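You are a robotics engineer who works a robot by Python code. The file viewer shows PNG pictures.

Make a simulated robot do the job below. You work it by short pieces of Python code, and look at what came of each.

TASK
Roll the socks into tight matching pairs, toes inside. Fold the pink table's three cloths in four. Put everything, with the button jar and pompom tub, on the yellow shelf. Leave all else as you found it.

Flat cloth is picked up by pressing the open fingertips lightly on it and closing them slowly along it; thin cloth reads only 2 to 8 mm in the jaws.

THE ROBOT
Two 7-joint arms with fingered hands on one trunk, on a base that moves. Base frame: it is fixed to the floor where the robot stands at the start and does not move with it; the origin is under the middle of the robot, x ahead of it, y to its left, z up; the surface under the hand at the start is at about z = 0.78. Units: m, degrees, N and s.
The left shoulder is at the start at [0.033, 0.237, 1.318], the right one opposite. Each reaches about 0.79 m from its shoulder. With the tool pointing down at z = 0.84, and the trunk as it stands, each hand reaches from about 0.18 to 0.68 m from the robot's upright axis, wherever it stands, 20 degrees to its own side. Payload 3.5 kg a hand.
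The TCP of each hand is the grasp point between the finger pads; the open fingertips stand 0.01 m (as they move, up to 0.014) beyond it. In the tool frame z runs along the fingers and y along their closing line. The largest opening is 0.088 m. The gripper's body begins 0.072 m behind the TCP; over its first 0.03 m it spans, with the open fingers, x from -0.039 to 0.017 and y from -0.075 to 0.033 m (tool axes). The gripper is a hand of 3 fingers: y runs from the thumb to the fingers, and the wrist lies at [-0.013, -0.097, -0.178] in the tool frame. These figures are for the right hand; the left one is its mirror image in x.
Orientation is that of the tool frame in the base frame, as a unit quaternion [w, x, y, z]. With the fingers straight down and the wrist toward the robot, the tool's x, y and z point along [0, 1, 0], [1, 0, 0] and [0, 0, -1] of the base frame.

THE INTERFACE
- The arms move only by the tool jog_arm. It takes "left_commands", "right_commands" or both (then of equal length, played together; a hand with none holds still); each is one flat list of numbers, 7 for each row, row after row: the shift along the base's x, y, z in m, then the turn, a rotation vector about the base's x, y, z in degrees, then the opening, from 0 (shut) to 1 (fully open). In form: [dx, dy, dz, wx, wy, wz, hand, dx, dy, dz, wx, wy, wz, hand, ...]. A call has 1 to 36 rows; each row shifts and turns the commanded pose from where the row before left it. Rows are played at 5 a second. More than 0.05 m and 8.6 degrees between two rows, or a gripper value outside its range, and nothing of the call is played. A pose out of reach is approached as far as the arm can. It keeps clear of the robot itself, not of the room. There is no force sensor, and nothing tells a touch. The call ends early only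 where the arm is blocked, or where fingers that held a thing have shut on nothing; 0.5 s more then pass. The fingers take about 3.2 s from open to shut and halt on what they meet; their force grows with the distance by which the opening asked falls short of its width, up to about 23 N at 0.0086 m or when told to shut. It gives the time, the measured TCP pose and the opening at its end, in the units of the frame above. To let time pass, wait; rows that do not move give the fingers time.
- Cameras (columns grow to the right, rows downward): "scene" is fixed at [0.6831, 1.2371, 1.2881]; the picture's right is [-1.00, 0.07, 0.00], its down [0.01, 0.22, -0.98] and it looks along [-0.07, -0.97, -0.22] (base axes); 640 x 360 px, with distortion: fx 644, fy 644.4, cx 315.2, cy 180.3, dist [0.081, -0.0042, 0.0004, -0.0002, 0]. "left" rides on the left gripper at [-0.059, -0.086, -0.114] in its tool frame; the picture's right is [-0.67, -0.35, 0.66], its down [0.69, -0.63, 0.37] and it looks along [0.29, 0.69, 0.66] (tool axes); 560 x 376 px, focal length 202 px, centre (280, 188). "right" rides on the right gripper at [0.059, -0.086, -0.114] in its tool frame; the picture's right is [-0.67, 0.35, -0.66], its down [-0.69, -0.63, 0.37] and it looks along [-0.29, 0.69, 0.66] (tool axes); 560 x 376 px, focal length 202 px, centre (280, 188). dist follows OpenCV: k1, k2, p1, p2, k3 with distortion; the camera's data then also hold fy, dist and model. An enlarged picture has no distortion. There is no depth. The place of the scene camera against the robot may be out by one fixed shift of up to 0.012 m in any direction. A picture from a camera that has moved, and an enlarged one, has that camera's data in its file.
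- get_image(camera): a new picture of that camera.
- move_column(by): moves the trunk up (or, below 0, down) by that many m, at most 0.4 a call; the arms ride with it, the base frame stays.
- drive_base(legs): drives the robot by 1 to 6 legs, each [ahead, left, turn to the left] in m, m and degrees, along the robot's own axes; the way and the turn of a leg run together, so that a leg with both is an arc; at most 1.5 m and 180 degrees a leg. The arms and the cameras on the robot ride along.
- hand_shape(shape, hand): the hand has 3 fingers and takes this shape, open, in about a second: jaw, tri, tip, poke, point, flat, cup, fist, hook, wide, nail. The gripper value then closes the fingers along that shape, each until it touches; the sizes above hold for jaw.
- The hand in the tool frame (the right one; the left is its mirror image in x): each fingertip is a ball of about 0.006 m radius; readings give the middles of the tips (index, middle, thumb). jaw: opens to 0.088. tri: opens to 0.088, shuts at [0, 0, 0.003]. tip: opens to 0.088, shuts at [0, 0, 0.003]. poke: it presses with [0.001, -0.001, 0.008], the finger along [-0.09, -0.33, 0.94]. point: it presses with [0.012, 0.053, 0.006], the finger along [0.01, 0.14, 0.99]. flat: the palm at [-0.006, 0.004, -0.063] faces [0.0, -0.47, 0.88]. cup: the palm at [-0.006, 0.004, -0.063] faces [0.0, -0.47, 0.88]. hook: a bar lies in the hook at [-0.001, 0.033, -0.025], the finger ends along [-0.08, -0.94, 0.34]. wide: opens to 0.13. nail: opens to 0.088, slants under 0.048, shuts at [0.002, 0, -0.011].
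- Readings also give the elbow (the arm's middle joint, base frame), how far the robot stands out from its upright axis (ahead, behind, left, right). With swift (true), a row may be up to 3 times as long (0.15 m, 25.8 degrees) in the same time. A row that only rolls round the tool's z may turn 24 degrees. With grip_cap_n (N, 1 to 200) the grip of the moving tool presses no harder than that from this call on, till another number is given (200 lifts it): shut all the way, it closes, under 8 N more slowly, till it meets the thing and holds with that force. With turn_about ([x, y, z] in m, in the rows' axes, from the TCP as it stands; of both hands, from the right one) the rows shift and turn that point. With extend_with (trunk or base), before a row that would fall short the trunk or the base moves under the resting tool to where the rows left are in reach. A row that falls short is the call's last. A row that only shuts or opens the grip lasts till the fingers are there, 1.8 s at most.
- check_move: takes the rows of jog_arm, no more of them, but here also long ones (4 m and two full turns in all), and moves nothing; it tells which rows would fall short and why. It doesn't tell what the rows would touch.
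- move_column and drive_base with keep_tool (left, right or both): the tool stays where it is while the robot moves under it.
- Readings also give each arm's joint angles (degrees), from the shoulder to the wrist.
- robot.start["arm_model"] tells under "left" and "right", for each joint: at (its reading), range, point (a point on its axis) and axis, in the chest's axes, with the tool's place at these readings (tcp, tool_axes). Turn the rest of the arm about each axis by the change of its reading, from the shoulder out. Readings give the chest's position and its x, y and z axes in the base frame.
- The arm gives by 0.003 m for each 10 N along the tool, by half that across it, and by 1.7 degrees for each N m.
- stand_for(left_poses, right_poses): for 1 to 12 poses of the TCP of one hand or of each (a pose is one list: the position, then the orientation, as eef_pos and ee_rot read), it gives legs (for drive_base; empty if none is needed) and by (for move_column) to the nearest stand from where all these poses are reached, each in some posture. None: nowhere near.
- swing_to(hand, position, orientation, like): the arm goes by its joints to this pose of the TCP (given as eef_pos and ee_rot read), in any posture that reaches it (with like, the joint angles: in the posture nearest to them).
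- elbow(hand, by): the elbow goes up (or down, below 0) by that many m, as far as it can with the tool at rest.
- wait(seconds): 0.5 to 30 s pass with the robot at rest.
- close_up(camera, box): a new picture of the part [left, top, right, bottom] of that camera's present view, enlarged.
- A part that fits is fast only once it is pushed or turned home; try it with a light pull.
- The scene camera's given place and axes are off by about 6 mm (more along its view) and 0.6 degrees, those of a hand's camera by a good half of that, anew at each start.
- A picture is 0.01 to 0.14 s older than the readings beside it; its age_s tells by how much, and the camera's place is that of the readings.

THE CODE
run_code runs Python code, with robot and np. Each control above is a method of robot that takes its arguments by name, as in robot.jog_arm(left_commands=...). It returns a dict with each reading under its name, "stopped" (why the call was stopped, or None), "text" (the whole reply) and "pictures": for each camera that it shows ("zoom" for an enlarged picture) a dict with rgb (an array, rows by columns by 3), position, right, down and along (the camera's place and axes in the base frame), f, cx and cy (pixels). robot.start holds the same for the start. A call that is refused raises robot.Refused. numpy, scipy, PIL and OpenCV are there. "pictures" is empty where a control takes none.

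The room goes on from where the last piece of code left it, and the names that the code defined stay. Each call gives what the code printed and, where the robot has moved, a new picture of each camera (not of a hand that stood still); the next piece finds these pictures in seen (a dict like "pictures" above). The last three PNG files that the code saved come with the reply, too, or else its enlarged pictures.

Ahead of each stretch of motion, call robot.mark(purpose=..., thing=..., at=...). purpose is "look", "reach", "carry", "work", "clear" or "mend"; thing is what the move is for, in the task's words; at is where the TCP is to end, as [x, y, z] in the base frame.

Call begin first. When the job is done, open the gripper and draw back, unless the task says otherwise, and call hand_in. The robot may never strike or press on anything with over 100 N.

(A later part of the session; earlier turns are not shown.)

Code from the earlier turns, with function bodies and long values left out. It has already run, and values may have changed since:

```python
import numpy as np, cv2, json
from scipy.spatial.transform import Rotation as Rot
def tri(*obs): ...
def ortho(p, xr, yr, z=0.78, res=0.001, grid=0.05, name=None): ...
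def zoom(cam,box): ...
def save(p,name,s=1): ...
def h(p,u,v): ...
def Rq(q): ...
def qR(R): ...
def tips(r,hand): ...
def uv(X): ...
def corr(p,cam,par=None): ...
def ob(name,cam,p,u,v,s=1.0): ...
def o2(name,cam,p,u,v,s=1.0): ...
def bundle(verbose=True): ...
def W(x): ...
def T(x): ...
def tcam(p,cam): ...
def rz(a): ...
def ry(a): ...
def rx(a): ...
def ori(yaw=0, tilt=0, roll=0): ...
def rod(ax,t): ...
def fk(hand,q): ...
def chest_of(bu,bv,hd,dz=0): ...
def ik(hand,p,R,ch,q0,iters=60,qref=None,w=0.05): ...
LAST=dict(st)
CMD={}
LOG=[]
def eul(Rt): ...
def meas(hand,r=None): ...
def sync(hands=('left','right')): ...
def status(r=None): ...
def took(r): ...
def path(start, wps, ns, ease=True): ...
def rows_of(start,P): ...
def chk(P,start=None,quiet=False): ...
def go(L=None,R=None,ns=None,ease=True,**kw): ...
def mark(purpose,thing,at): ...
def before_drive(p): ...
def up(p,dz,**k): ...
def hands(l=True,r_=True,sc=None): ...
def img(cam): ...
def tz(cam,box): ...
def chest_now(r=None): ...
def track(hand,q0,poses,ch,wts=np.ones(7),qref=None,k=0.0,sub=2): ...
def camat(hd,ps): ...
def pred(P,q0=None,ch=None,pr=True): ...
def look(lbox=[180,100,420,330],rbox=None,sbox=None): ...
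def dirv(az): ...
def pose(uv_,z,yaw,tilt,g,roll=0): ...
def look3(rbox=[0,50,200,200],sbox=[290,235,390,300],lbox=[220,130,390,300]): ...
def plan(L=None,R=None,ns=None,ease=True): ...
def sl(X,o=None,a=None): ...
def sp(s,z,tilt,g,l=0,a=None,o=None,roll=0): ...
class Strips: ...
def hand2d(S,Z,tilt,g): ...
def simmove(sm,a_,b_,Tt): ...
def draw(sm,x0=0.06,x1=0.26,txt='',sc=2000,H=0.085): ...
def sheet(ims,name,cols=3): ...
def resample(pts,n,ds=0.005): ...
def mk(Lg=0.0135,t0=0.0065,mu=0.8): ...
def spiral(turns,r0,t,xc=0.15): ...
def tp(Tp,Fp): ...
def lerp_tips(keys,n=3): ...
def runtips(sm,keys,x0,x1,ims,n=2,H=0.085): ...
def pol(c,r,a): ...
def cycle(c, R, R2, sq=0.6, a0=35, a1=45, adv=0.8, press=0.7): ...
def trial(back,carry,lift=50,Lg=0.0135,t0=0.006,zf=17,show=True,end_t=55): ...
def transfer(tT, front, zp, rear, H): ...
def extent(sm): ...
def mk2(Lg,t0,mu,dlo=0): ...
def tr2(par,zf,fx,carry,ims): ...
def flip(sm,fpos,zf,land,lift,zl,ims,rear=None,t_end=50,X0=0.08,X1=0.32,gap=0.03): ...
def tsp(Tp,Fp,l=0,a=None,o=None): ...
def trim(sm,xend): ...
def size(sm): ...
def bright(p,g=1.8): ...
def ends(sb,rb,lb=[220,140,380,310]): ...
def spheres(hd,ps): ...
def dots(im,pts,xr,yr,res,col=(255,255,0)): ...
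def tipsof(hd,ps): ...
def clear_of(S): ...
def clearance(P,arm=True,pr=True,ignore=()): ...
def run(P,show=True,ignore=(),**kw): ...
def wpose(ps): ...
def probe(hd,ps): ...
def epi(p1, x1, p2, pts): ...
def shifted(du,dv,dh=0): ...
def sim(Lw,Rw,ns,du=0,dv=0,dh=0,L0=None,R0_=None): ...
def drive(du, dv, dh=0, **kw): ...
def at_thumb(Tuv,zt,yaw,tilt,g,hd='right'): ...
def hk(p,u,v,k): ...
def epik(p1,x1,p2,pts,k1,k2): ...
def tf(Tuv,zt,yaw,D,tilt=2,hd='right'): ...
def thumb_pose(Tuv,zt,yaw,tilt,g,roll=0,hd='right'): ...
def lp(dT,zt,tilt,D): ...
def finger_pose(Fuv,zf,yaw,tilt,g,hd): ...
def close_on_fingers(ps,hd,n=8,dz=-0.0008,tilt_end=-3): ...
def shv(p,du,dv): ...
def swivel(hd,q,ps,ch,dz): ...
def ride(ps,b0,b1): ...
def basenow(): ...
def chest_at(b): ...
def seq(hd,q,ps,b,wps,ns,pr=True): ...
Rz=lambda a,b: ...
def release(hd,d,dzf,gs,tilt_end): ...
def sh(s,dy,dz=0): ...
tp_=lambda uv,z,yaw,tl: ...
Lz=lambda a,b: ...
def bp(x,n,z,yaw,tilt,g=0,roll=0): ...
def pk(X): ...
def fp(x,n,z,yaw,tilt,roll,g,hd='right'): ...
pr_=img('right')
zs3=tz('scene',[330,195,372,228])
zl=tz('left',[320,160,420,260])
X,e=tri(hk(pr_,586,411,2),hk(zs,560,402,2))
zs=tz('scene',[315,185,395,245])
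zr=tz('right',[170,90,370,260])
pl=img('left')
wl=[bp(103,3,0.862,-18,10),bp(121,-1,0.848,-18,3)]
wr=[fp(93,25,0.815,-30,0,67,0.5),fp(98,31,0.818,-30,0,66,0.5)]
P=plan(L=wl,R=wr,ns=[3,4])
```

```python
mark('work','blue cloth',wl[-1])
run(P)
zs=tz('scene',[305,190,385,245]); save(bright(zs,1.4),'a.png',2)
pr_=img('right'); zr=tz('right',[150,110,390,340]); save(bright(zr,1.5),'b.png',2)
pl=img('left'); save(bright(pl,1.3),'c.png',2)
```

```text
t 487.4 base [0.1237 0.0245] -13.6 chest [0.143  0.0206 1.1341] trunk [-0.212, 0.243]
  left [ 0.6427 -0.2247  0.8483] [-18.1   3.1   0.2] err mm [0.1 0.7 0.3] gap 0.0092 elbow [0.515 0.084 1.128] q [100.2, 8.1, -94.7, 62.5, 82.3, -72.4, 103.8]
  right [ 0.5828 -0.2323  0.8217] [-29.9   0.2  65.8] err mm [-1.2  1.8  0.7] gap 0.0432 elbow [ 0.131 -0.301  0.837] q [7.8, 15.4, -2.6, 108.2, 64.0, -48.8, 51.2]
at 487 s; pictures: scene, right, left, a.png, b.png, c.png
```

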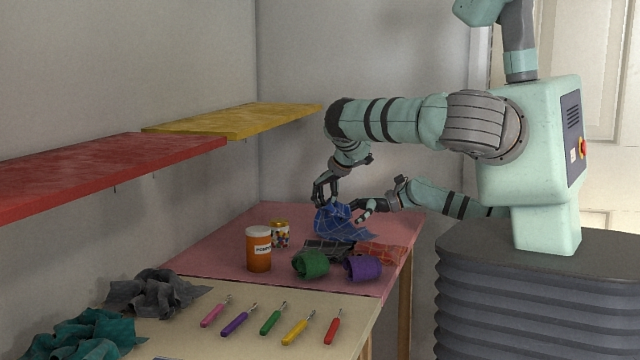

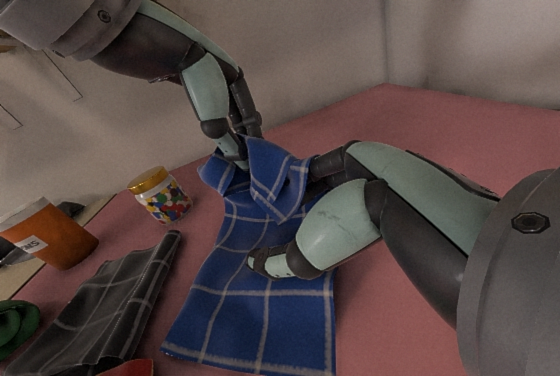

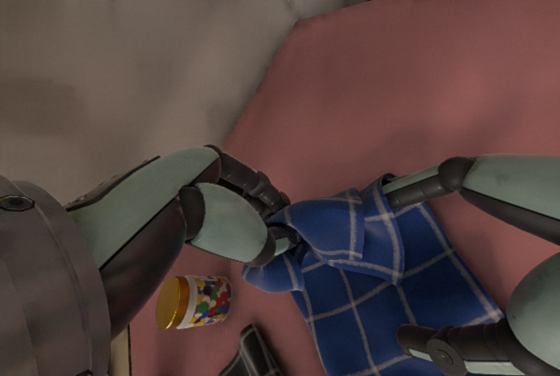

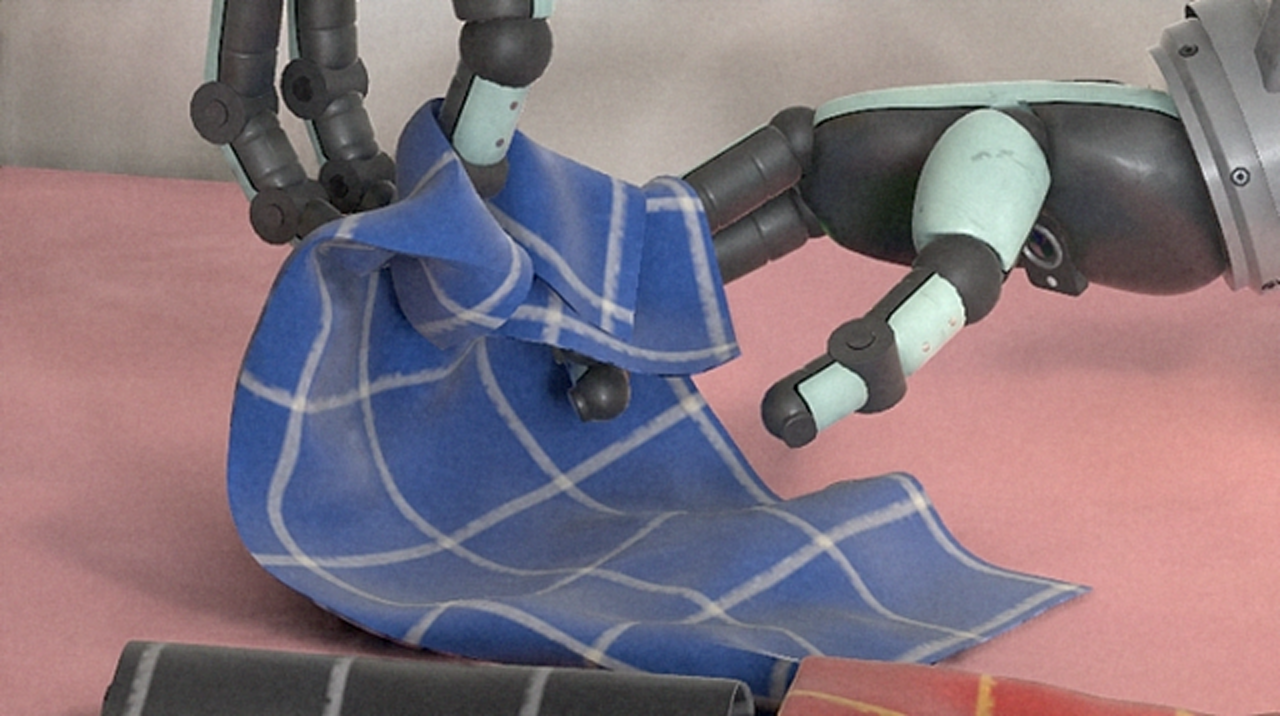

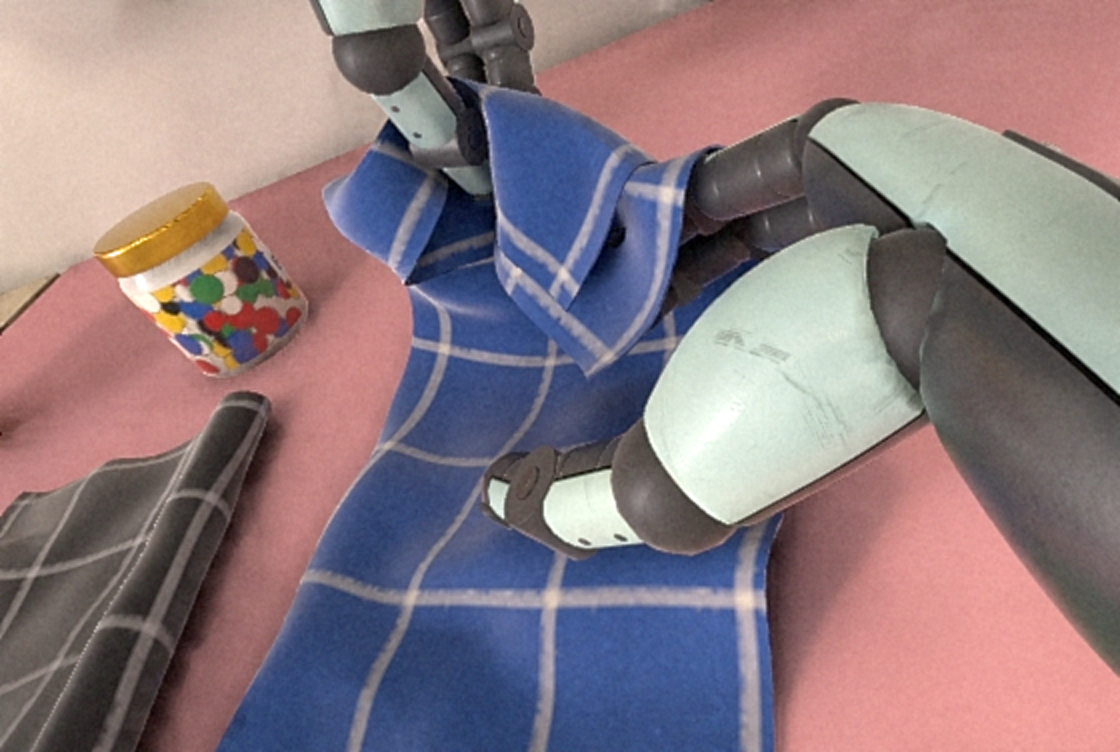

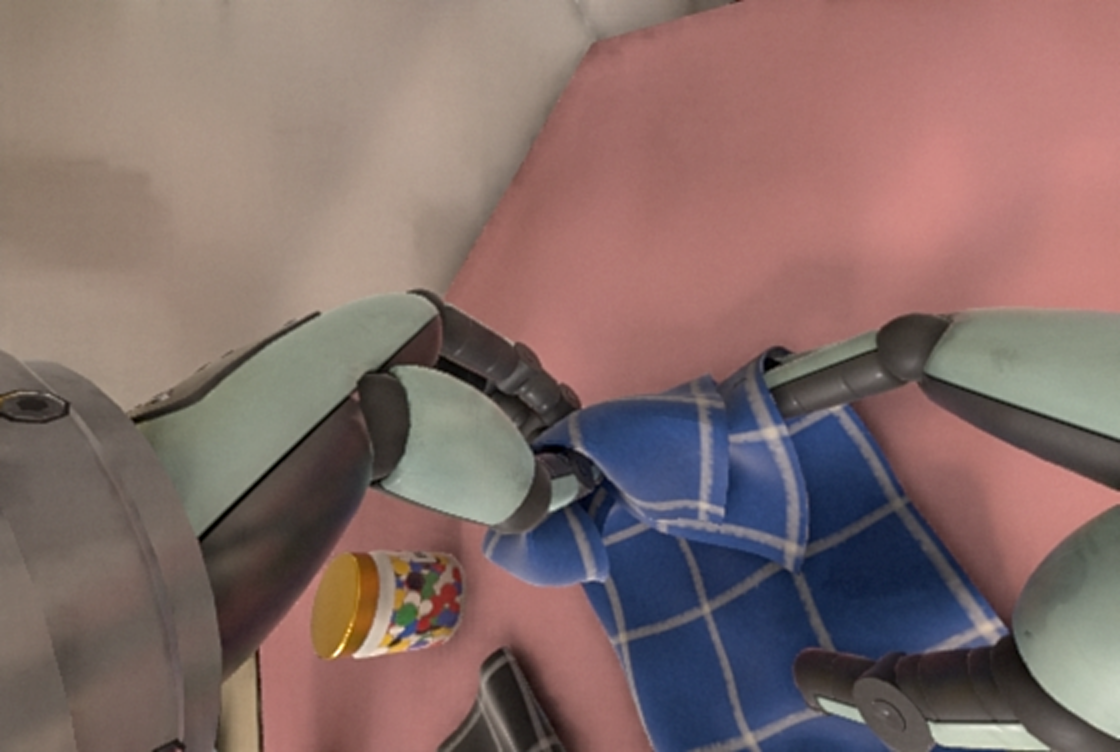

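```python
wl=[bp(100,-3,0.848,-19,8),bp(75,-6,0.838,-20,13),bp(56,-8,0.821,-21,15)]
wr=[fp(76,33,0.818,-30,0,66,0.5),fp(49,37,0.816,-30,0,65,0.5),fp(25,42,0.813,-30,0,64,0.5)]
P=plan(L=wl,R=wr,ns=[3,3,4]); clearance(P); chk(P)
mark('work','blue cloth',wl[-1])
run(P)
zs=tz('scene',[315,190,395,245]); save(bright(zs,1.4),'a.png',2)
pr_=img('right'); zr=tz('right',[150,110,390,340]); save(bright(zr,1.5),'b.png',2)
pl=img('left'); save(bright(pl,1.3),'c.png',2)
```

```text
left clear {} elbow end [0.53 0.1  1.12] q [ 97.  11. -94.  71.  91. -75. 102.] ikerr 0.0
right clear {'table(body)': (0.034, 0)} elbow end [ 0.06 -0.28  0.84] q [ -5.  15.  -4. 120.  62. -49.  50.] ikerr 0.0
hand-hand 0.027 0
left 10 rows, max step 0.0099 1.9
right 10 rows, max step 0.0097 0.4
every row is in reach
t 489.9 base [0.1237 0.0245] -13.6 chest [0.1425 0.0207 1.1342] trunk [-0.212, 0.243]
  left [ 0.5856 -0.1937  0.8219] [-20.8  14.8   0.2] err mm [0.6 0.9 0.9] gap 0.0092 elbow [0.527 0.106 1.119] q [97.2, 12.2, -93.5, 72.3, 90.6, -76.1, 102.5]
  right [ 0.5112 -0.2161  0.8173] [-30.2  -0.1  64.1] err mm [-1.1  0.8  1.2] gap 0.0432 elbow [ 0.06  -0.285  0.841] q [-5.4, 15.3, -4.1, 120.7, 60.8, -48.4, 51.4]
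at 490 s; pictures: scene, right, left, a.png, b.png, c.png
```

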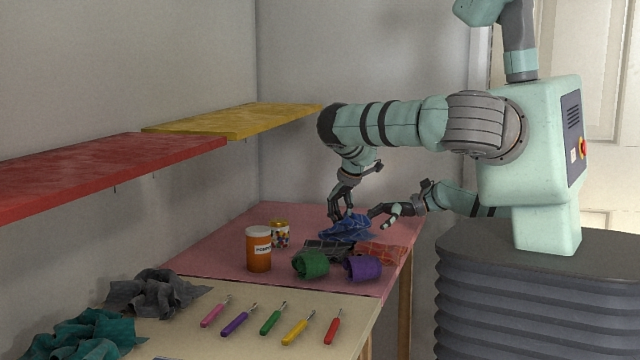

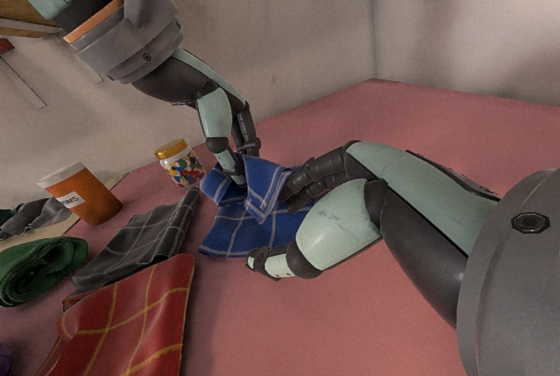

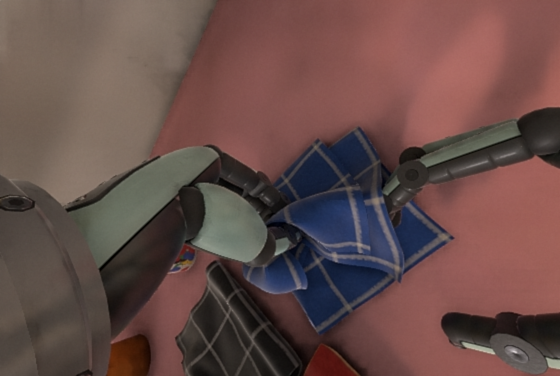

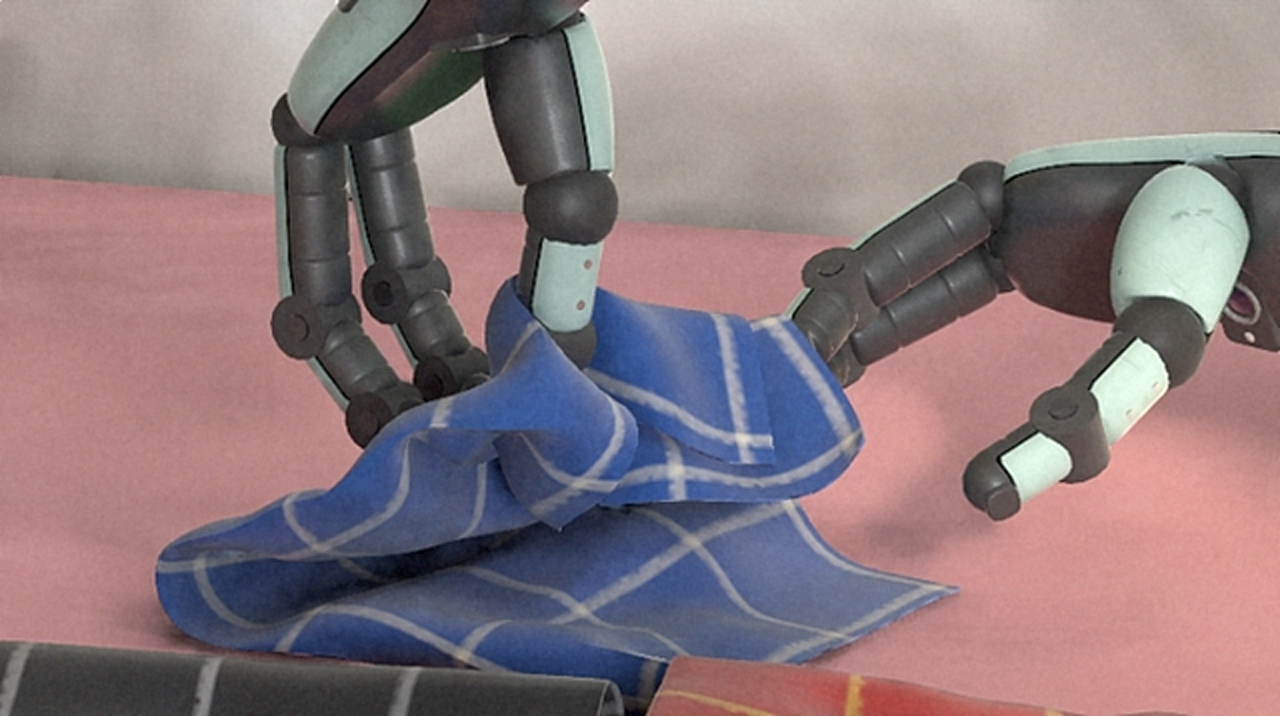

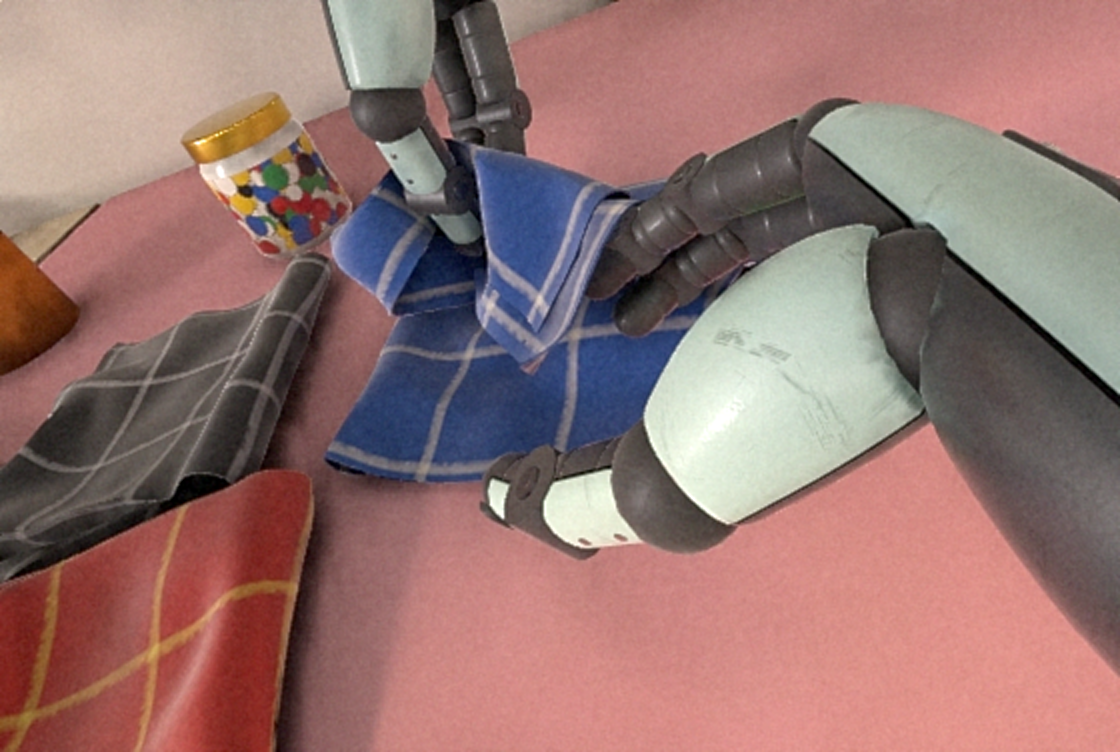

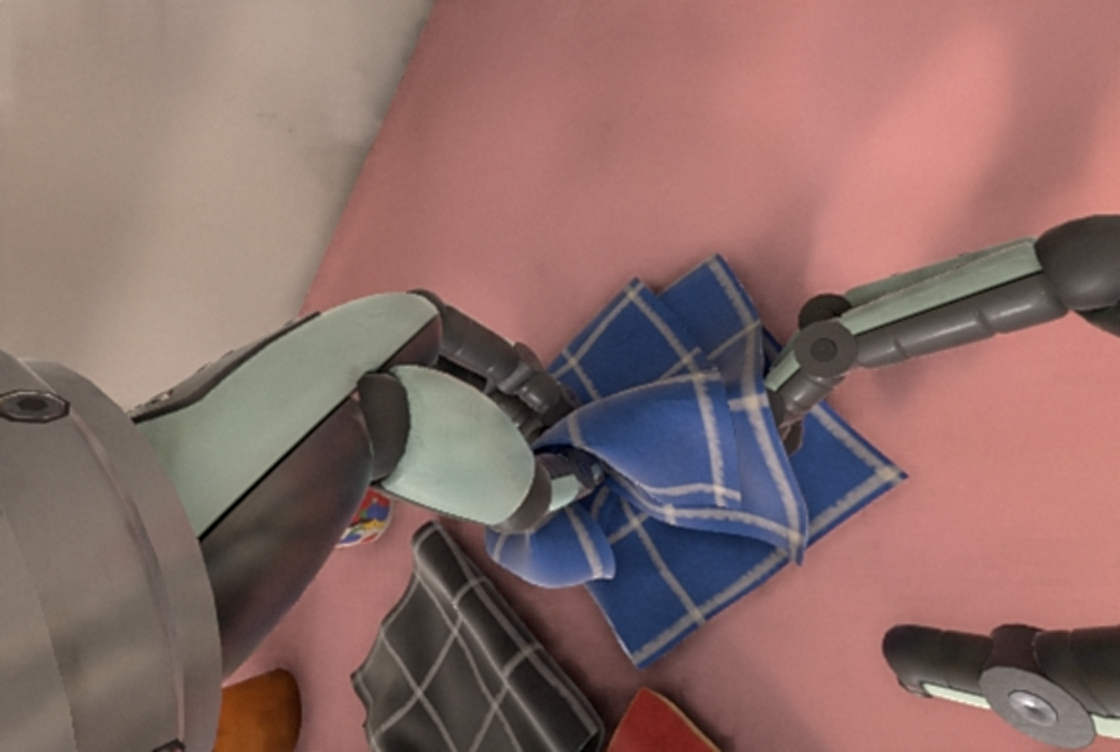

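```python
Fb=np.array(bp(57,-8,0,0,0)[:2])
L=[np.array(bp(53,-8,0.812,-21,12)),np.array(bp(51,-8,0.802,-21,8)),finger_pose(Fb,0.7915,-21,4,0,'left'),finger_pose(Fb,0.7875,-21,1,0,'left')]
for g in (0.12,0.2,0.28,0.35,0.41,0.46): L.append(finger_pose(Fb,0.7868,-21,-0.5,g,'left'))
L.append(L[-1].copy())
Rw=[fp(21,43,0.809,-30,0,63,0.5),fp(16,46,0.806,-30,0,62,0.5),fp(2,58,0.805,-30,0,60,0.5),fp(-6,74,0.808,-30,0,58,0.5)]
R=path(CMD['right'],Rw,[2,3,3,3])
P={'left':np.array(L),'right':R}; print(len(L),len(R))
clearance(P); chk(P)
mark('work','blue cloth',L[-1])
run(P)
zs=tz('scene',[315,200,395,245]); save(bright(zs,1.4),'a.png',2)
pr_=img('right'); zr=tz('right',[100,110,340,310]); save(bright(zr,1.5),'b.png',2)
pl=img('left'); save(bright(pl,1.3),'c.png',2)
```

```text
11 11
left clear {'red': (0.04, 9), 'table(body)': (0.038, 4)} elbow end [0.53 0.11 1.11] q [  96.   11. -102.   85.   67.  -78.  129.] ikerr 0.0
right clear {'table(body)': (0.037, 1)} elbow end [ 0.03 -0.3   0.85] q [-11.  19.  -2. 126.  61. -51.  52.] ikerr 0.0
hand-hand 0.031 4
left 11 rows, max step 0.0102 4.0
right 11 rows, max step 0.007 0.8
every row is in reach
t 492.7 base [0.1237 0.0245] -13.6 chest [0.1419 0.0209 1.134 ] trunk [-0.212, 0.243]
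  left [ 0.5603 -0.1861  0.7914] [-20.9  -0.3   0.4] err mm [-0.4  1.3  1.8] gap 0.0402 elbow [0.526 0.106 1.111] q [96.7, 11.6, -102.2, 86.5, 67.9, -78.5, 129.4]
  right [ 0.4702 -0.2326  0.8124] [-30.3   0.1  58.2] err mm [-1.5  2.   1.1] gap 0.0432 elbow [ 0.023 -0.29   0.852] q [-11.6, 17.9, -1.9, 127.0, 60.1, -52.5, 52.4]
at 493 s; pictures: scene, right, left, a.png, b.png, c.png
```

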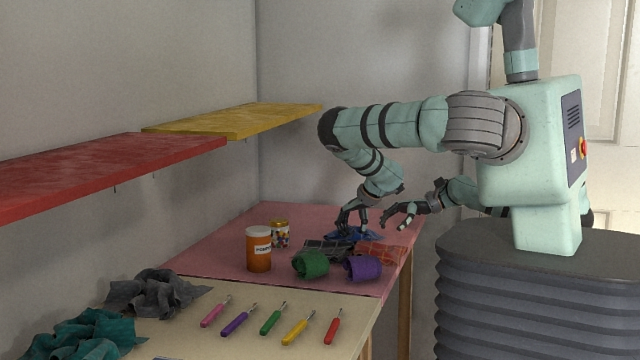

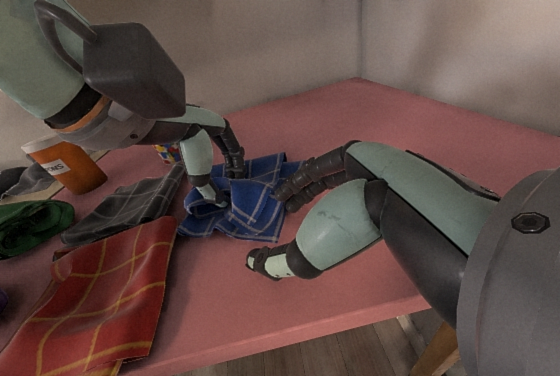

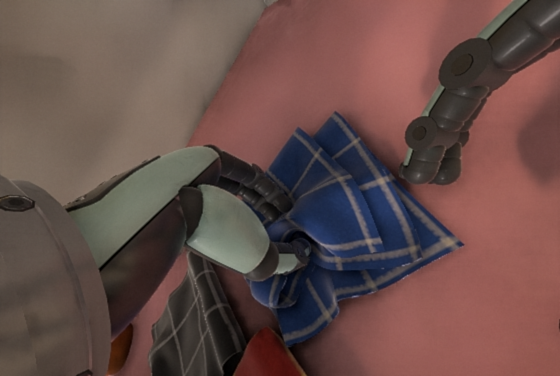

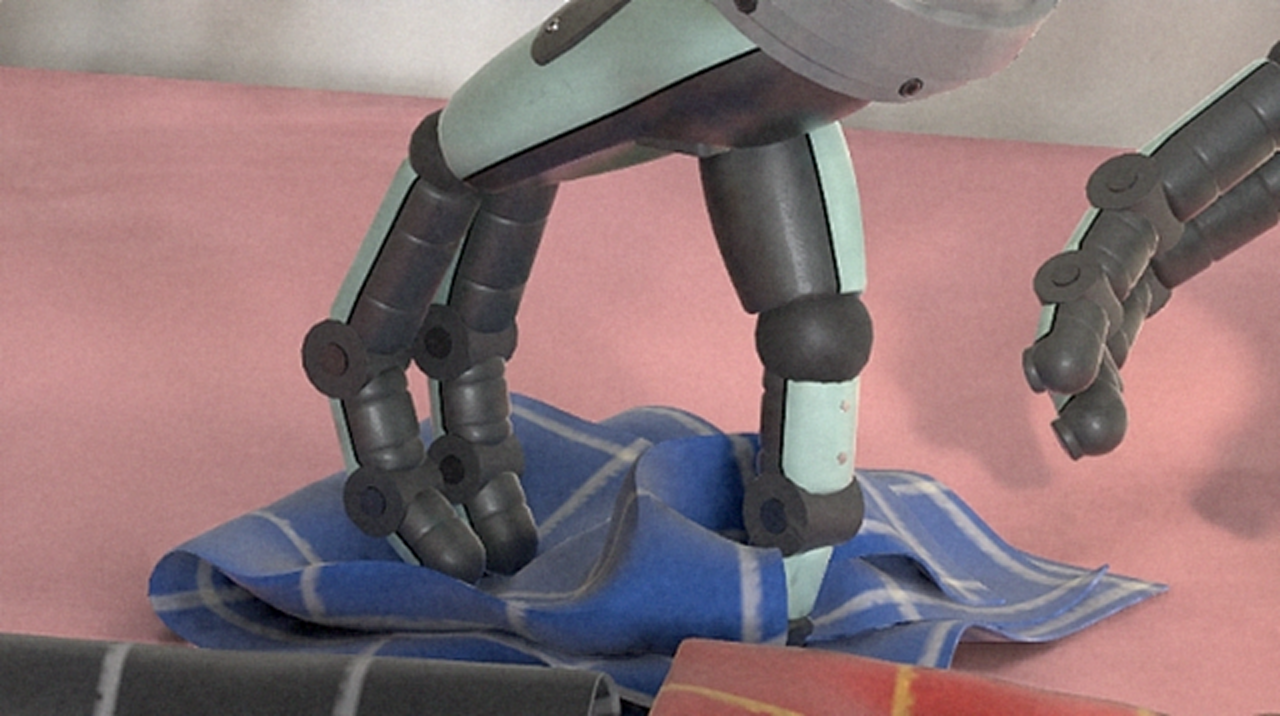

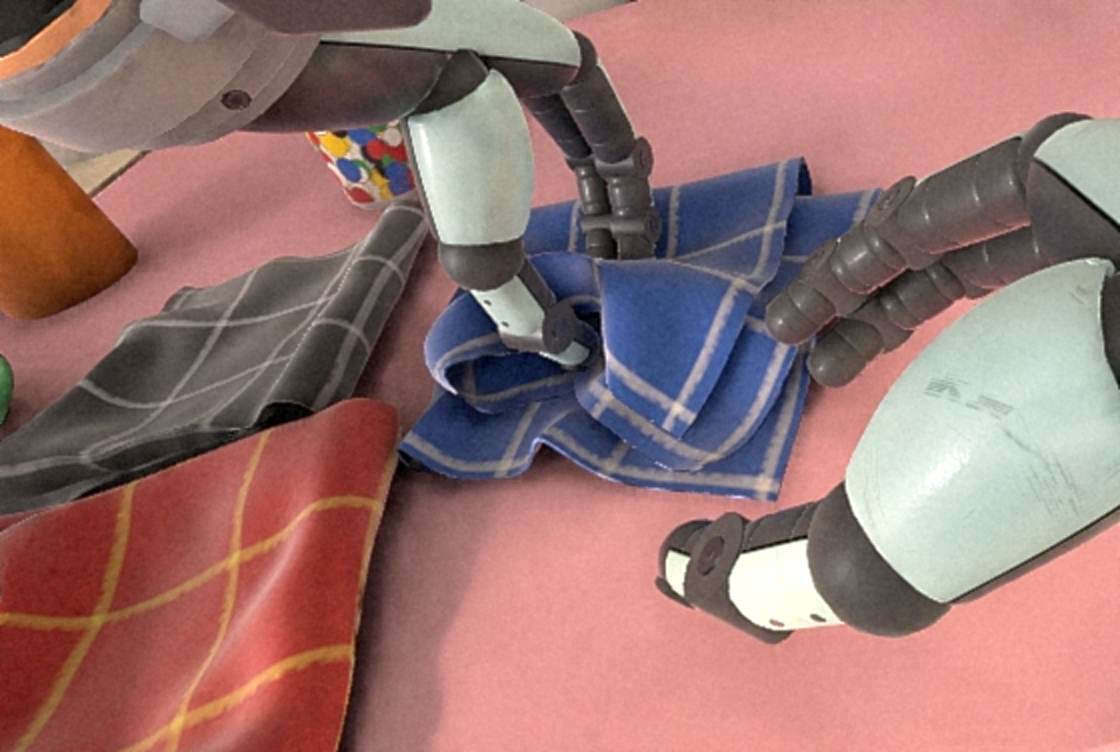

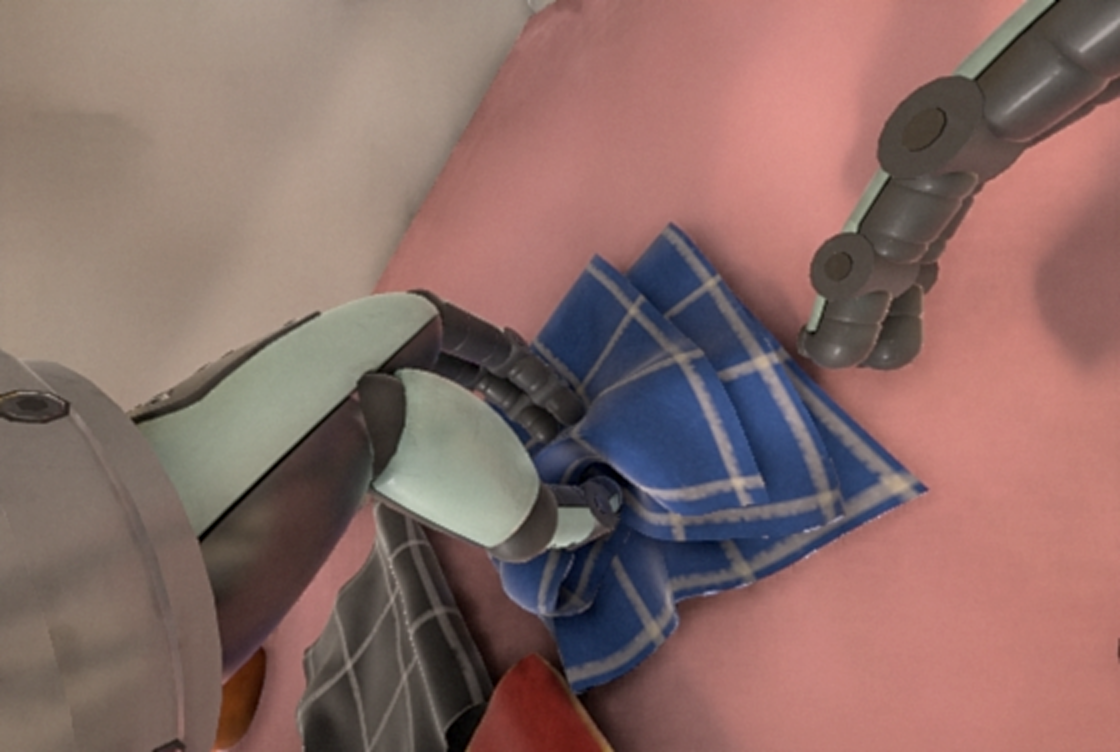

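```python
im=ortho(pl,(0.46,0.68),(-0.31,-0.09),z=0.787,res=0.0003,grid=0.02); im=dots(im,tipsof('left',CMD['left']),(0.46,0.68),(-0.31,-0.09),0.0003); save(im,'a.png')
zl=tz('left',[230,190,400,360]); save(bright(zl,1.6),'b.png',2)
for a,b,n in [((777,499),(928,490),'c2'),((705,467),(843,518),'c3'),((683,437),(765,503),'c4'),((398,458),(577,693),'cf'),((880,190),(670,223),'apex3'),((800,158),(595,255),'apex4'),((540,440),(677,603),'wrinkle'),((740,283),(682,357),'x4')]:
    X,e=tri(hk(zr,*a,2),hk(pl,*b,2)); print(n,X.round(3),pk(X),e)
print(LAST['left_fingertips'])
```

```text
c2 [ 0.479 -0.227  0.781] [-30.  62. 781.] [0.0009, 0.0009]
c3 [ 0.488 -0.213  0.788] [-27.  45. 788.] [0.001, 0.001]
c4 [ 0.505 -0.206  0.782] [-14.  33. 782.] [0.0011, 0.0011]
cf [ 0.518 -0.132  0.791] [-29. -41. 791.] [0.0002, 0.0002]
apex3 [ 0.584 -0.281  0.789] [ 87.  73. 789.] [0.0001, 0.0001]
apex4 [ 0.607 -0.259  0.796] [101.  43. 796.] [0.0005, 0.0005]
wrinkle [ 0.507 -0.173  0.793] [-25.   1. 793.] [0.0009, 0.0009]
x4 [ 0.539 -0.231  0.799] [ 27.  43. 799.] [0.0004, 0.0004]
[[-0.0047, 0.0234, 0.0027], [0.0089, 0.0252, 0.0024], [0.0004, -0.0271, 0.0024]]
at 493 s; pictures: a.png, b.png
```

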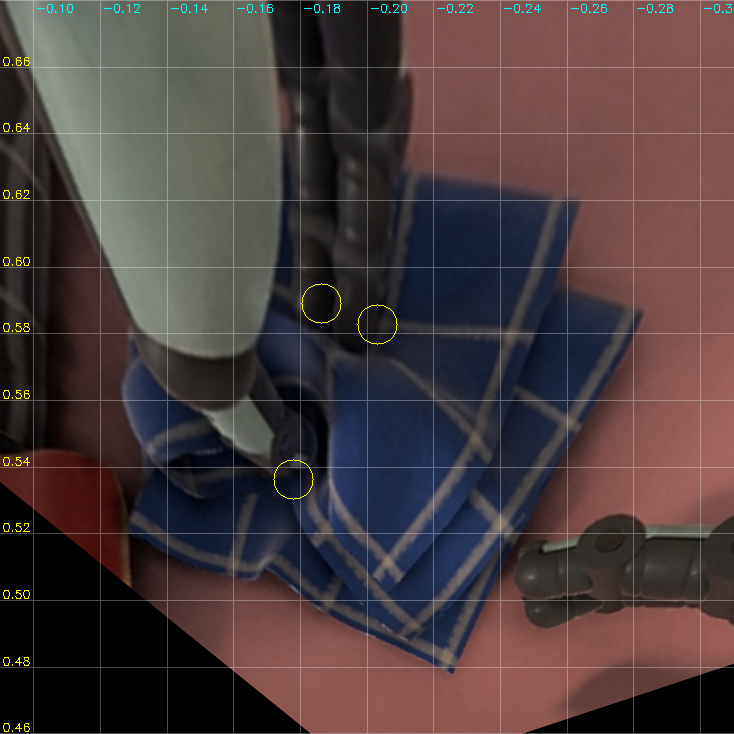

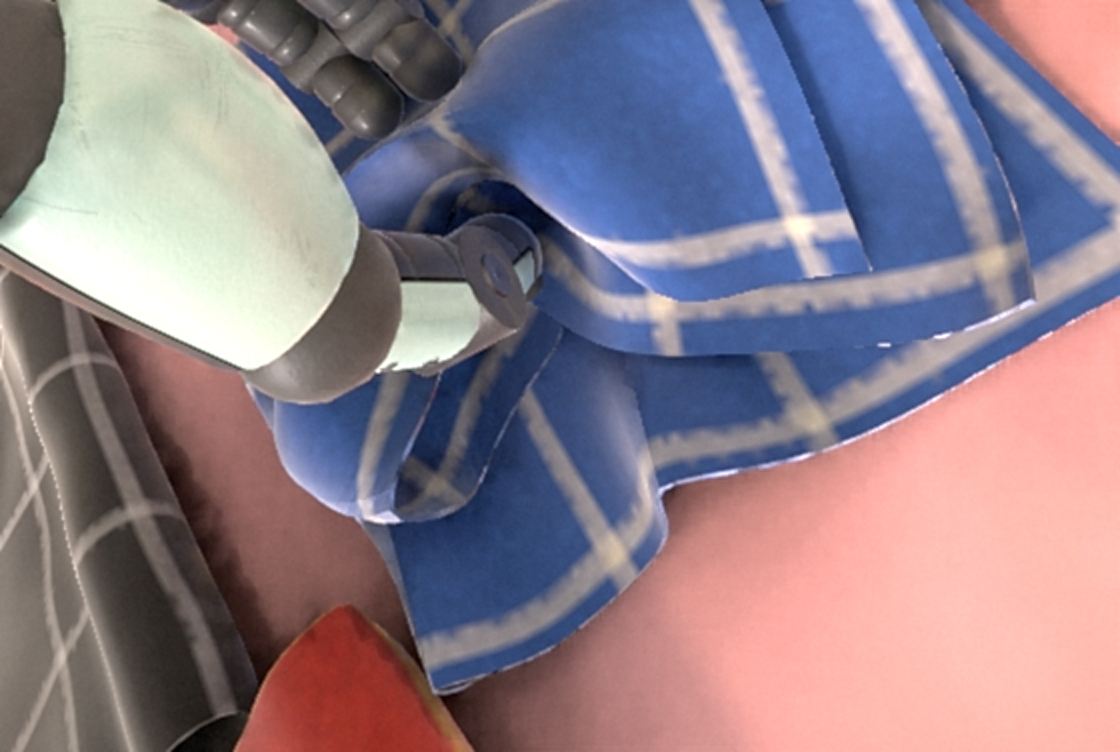

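```python
L=[finger_pose(Fb,0.7856,-21,1.0,0.46,'left'),finger_pose(Fb,0.7848,-21,2.0,0.46,'left')]
for g,tl in ((0.51,1.85),(0.56,1.7),(0.61,1.6),(0.66,1.5),(0.71,1.4)): L.append(finger_pose(Fb,0.7848,-21,tl,g,'left'))
for p in L: print(tipsof('left',p)[2].round(4))
P={'left':np.array(L)}; clearance(P)
mark('work','blue cloth',L[-1])
run(P)
zs=tz('scene',[315,200,395,245]); save(bright(zs,1.4),'a.png',2)
pr_=img('right'); zr=tz('right',[100,110,340,310]); save(bright(zr,1.5),'b.png',2)
pl=img('left'); save(bright(pl,1.3),'c.png',2)
```

```text
[ 0.5362 -0.178   0.7875]
[ 0.5362 -0.178   0.7876]
[ 0.5321 -0.1764  0.7876]
[ 0.528  -0.1749  0.7876]
[ 0.5239 -0.1733  0.7876]
[ 0.5198 -0.1717  0.7876]
[ 0.5156 -0.1701  0.7876]
left clear {'red': (0.026, 6), 'table(body)': (0.038, 6)} elbow end [0.53 0.11 1.11] q [  96.   11. -102.   87.   69.  -78.  129.] ikerr 0.0
t 494.9 base [0.1237 0.0245] -13.6 chest [0.1412 0.0212 1.1341] trunk [-0.212, 0.243]
  left [ 0.5498 -0.182   0.7918] [-20.9   1.1   0.3] err mm [-0.7  1.5  3.1] gap 0.0664 elbow [0.526 0.108 1.112] q [96.8, 12.0, -101.9, 88.3, 69.3, -79.4, 129.9]
  right [ 0.4705 -0.2333  0.813 ] [-30.3   0.1  58.2] err mm [-1.3  1.4  1.7] gap 0.0432 elbow [ 0.024 -0.292  0.852] q [-11.5, 18.0, -1.8, 126.9, 60.3, -52.6, 52.6]
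at 495 s; pictures: scene, left, a.png, b.png, c.png
```

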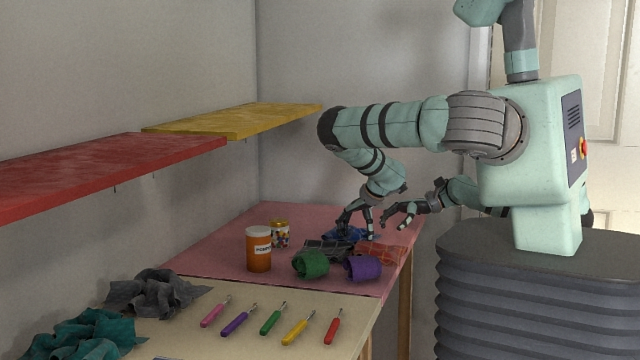

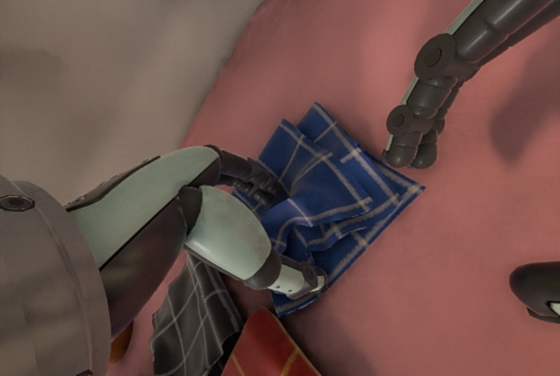

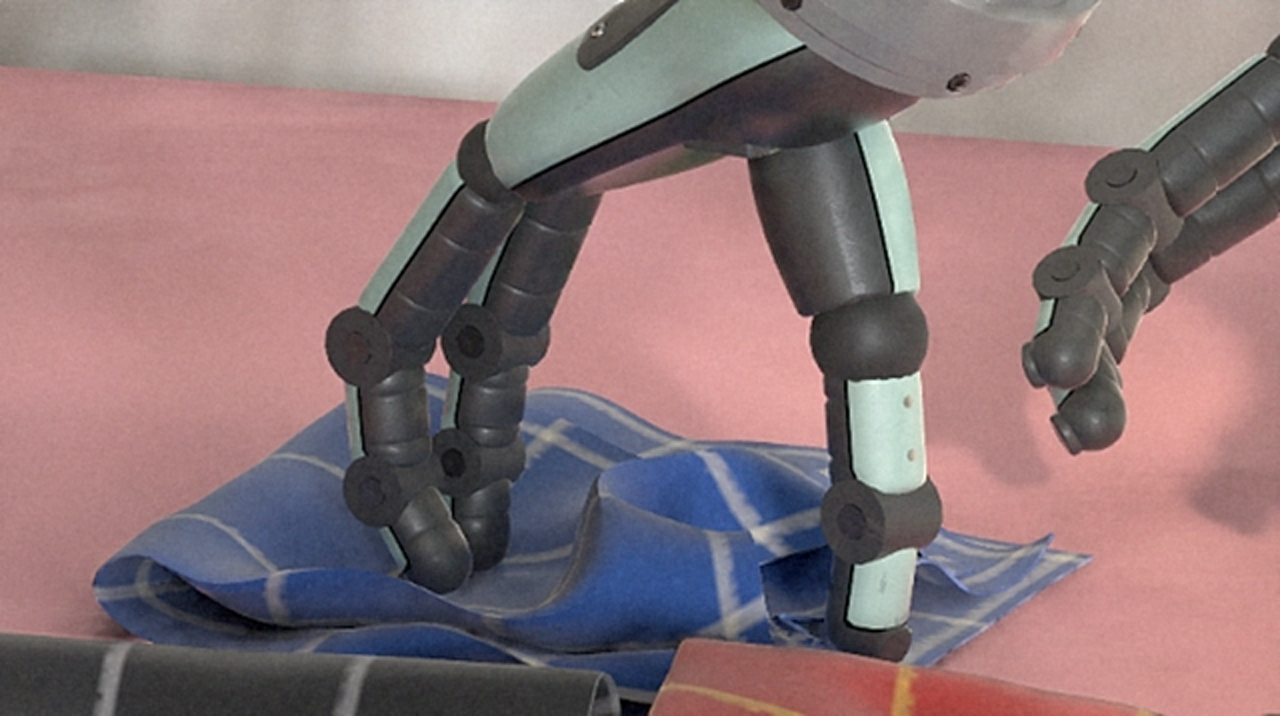

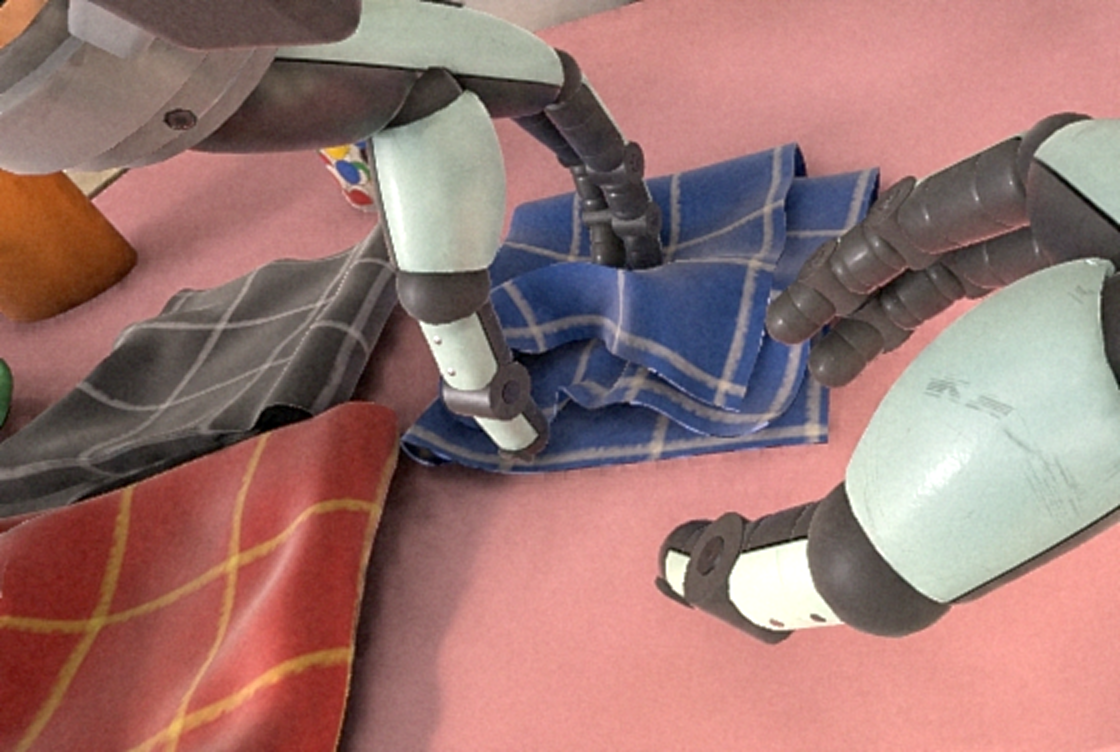

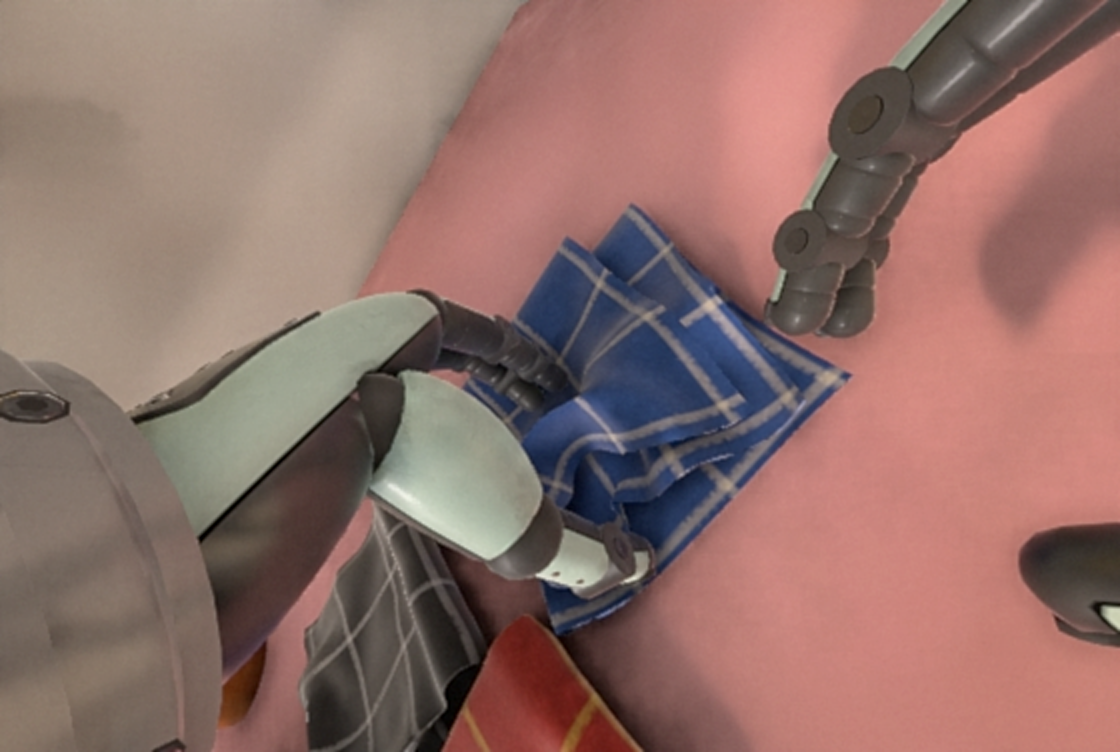

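```python
seen_h={}
for r in LOG:
    if 'chest position' in r:
        c=np.array(r['chest position']); b=r['robot x, y, heading']; ax=np.array(r['chest axes'])
        hd_=np.radians(b[2]); fw=np.array([np.cos(hd_),np.sin(hd_)])
        seen_h[round(c[2],2)]=(round(float((c[:2]-b[:2])@fw),4),round(float(np.degrees(np.arcsin(-ax[0][2]))),1),r['trunk travel left (down, up)'])
print(sorted(seen_h.items()))
print({k:robot.start[k] for k in robot.start if 'chest' in k or 'trunk' in k})
```

```text
[(np.float64(1.13), (0.0178, 9.1, [-0.212, 0.243])), (np.float64(1.18), (0.0028, 6.0, [-0.261, 0.193])), (np.float64(1.19), (0.0035, 5.9, [-0.261, 0.193])), (np.float64(1.31), (-0.0256, 0.9, [-0.381, 0.073]))]
{'trunk travel left (down, up)': [-0.381, 0.073], 'chest position': [-0.0229, -0.0016, 1.3073], 'chest axes': [[0.9998, 0.0, -0.0174], [0.0, 1.0, 0.0012], [0.0174, -0.0012, 0.9998]]}
at 495 s; pictures: none, as the robot has not moved
```

```python
for a,b,n in [((828,443),(853,376),'c2'),((742,408),(745,402),'c4'),((878,170),(633,205),'apex3'),((797,145),(567,238),'apex4'),((400,443),(556,633),'cf')]:
    X,e=tri(hk(zr,*a,2),hk(pl,*b,2)); print(n,X.round(3),pk(X),e)
X,e=tri(hk(zr,513,207,2),hk(zs,110,562,2)); print('apex fold side',X.round(3),pk(X),e)
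X,e=tri(hk(zr,676,177,2),hk(zs,275,455,2)); print('apex mid',X.round(3),pk(X),e)
X,e=tri(hk(zr,797,145,2),hk(zs,432,377,2)); print('apex4',X.round(3),pk(X),e)
X,e=tri(hk(zr,578,200,2),hk(zs,175,517,2)); print('apex l',X.round(3),pk(X),e)
```

```text
c2 [ 0.492 -0.243  0.78 ] [-12.  71. 780.] [0.0007, 0.0007]
c4 [ 0.514 -0.224  0.779] [  1.  46. 779.] [0.0004, 0.0004]
apex3 [ 0.6   -0.284  0.788] [104.  70. 788.] [0.0007, 0.0007]
apex4 [ 0.623 -0.261  0.794] [116.  39. 794.] [0.0006, 0.0006]
cf [ 0.523 -0.133  0.793] [-25. -42. 793.] [0.0001, 0.0001]
apex fold side [ 0.636 -0.15   0.797] [ 87. -68. 797.] [0.0001, 0.0001]
apex mid [ 0.625 -0.215  0.796] [100.  -4. 796.] [0.0011, 0.0011]
apex4 [ 0.61  -0.26   0.801] [103.  43. 801.] [0.0008, 0.0008]
apex l [ 0.631 -0.176  0.796] [ 92. -43. 796.] [0.0016, 0.0016]
at 495 s; pictures: none, as the robot has not moved
```

```python
def chest_for(b,zc):
    fw=np.interp(zc,[1.134,1.184,1.307,1.38],[0.0178,0.003,-0.0256,-0.04]); lean=np.interp(zc,[1.134,1.184,1.307,1.38],[9.1,6.0,0.9,0])
    C=rz(b[2])@Rot.from_euler('y',lean,degrees=True).as_matrix()
    return np.array([b[0],b[1],zc])+rz(b[2])@np.array([fw,-0.0016,0]), C
cn=chest_now(); cf=chest_for(basenow(),1.134); print(cn[0],cf[0]); print((cn[1]-cf[1]).round(3))
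def shoulder(hd,ch): cp,C=ch; return (fk(hd,np.zeros(7))[2]@C.T+cp)[1]
def wrist(hd,ps): return spheres(hd,np.array(ps,float))[-2,:3]
keysL={'blue far':[0.895,-0.085,1.215,0,-30,0,0],'blue end':[0.775,-0.085,1.118,0,-45,0,0],'purple':[0.485,0.068,0.80,-43,0,0,0.5],'green':[0.6,0.08,0.80,-31,0,0,0.5],'roll far':[0.88,0.025,1.12,0,-5,0,0.5],'tub':[0.7146,0.091,0.845,-10,-15,0,0.6],'jar':[0.7245,-0.074,0.82,-25,-15,0,0.6],'tub far':[0.885,0.10,1.165,0,-15,0,0.6]}
keysR={'red':[0.48,-0.125,0.79,-90,3,0,0],'black':[0.60,-0.10,0.79,-90,3,0,0],'red far':[0.895,-0.385,1.215,0,-30,0,0],'black far':[0.895,-0.235,1.215,0,-30,0,0],'jar':[0.7245,-0.074,0.82,15,-15,0,0.6],'jar near':[0.79,0.03,1.14,25,-15,0,0.6]}
for b,zc in [((0.16,-0.02,0),1.19),((0.16,-0.02,0),1.24),((0.16,-0.05,0),1.22),((0.145,-0.02,-4),1.21),((0.1237,0.0245,-13.6),1.2)]:
    ch=chest_for(b,zc); print(b,zc,shoulder('left',ch).round(3),shoulder('right',ch).round(3))
    print('  L',{k:round(float(np.linalg.norm(wrist('left',p)-shoulder('left',ch))),3) for k,p in keysL.items()})
    print('  R',{k:round(float(np.linalg.norm(wrist('right',p)-shoulder('right',ch))),3) for k,p in keysR.items()})
```

```text
[0.1412 0.0212 1.1341] [0.1406 0.0188 1.134 ]
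[[ 0.001 -0.004 -0.001]
 [ 0.004  0.001 -0.   ]
 [ 0.001  0.001  0.   ]]
(0.16, -0.02, 0) 1.19 [0.199 0.22  1.187] [ 0.199 -0.26   1.188]
  L {'blue far': 0.614, 'blue end': 0.481, 'purple': 0.316, 'green': 0.394, 'roll far': 0.606, 'tub': 0.437, 'jar': 0.512, 'tub far': 0.57}
  R {'red': 0.409, 'black': 0.508, 'red far': 0.557, 'black far': 0.54, 'jar': 0.472, 'jar near': 0.528}
(0.16, -0.02, 0) 1.24 [0.188 0.22  1.238] [ 0.188 -0.26   1.239]
  L {'blue far': 0.615, 'blue end': 0.494, 'purple': 0.359, 'green': 0.432, 'roll far': 0.61, 'tub': 0.472, 'jar': 0.545, 'tub far': 0.573}
  R {'red': 0.446, 'black': 0.54, 'red far': 0.558, 'black far': 0.541, 'jar': 0.507, 'jar near': 0.531}
(0.16, -0.05, 0) 1.22 [0.192 0.19  1.218] [ 0.192 -0.29   1.219]
  L {'blue far': 0.6, 'blue end': 0.471, 'purple': 0.336, 'green': 0.412, 'roll far': 0.6, 'tub': 0.453, 'jar': 0.519, 'tub far': 0.566}
  R {'red': 0.447, 'black': 0.542, 'red far': 0.55, 'black far': 0.541, 'jar': 0.502, 'jar near': 0.542}
(0.145, -0.02, -4) 1.21 [0.196 0.217 1.208] [ 0.163 -0.262  1.208]
  L {'blue far': 0.611, 'blue end': 0.482, 'purple': 0.331, 'green': 0.407, 'roll far': 0.605, 'tub': 0.449, 'jar': 0.522, 'tub far': 0.569}
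  R {'red': 0.446, 'black': 0.546, 'red far': 0.586, 'black far': 0.571, 'jar': 0.513, 'jar near': 0.558}
(0.1237, 0.0245, -13.6) 1.2 [0.216 0.249 1.197] [ 0.103 -0.218  1.198]
  L {'blue far': 0.612, 'blue end': 0.487, 'purple': 0.32, 'green': 0.393, 'roll far': 0.598, 'tub': 0.435, 'jar': 0.517, 'tub far': 0.558}
  R {'red': 0.464, 'black': 0.572, 'red far': 0.656, 'black far': 0.632, 'jar': 0.55, 'jar near': 0.6}
at 495 s; pictures: none, as the robot has not moved
```

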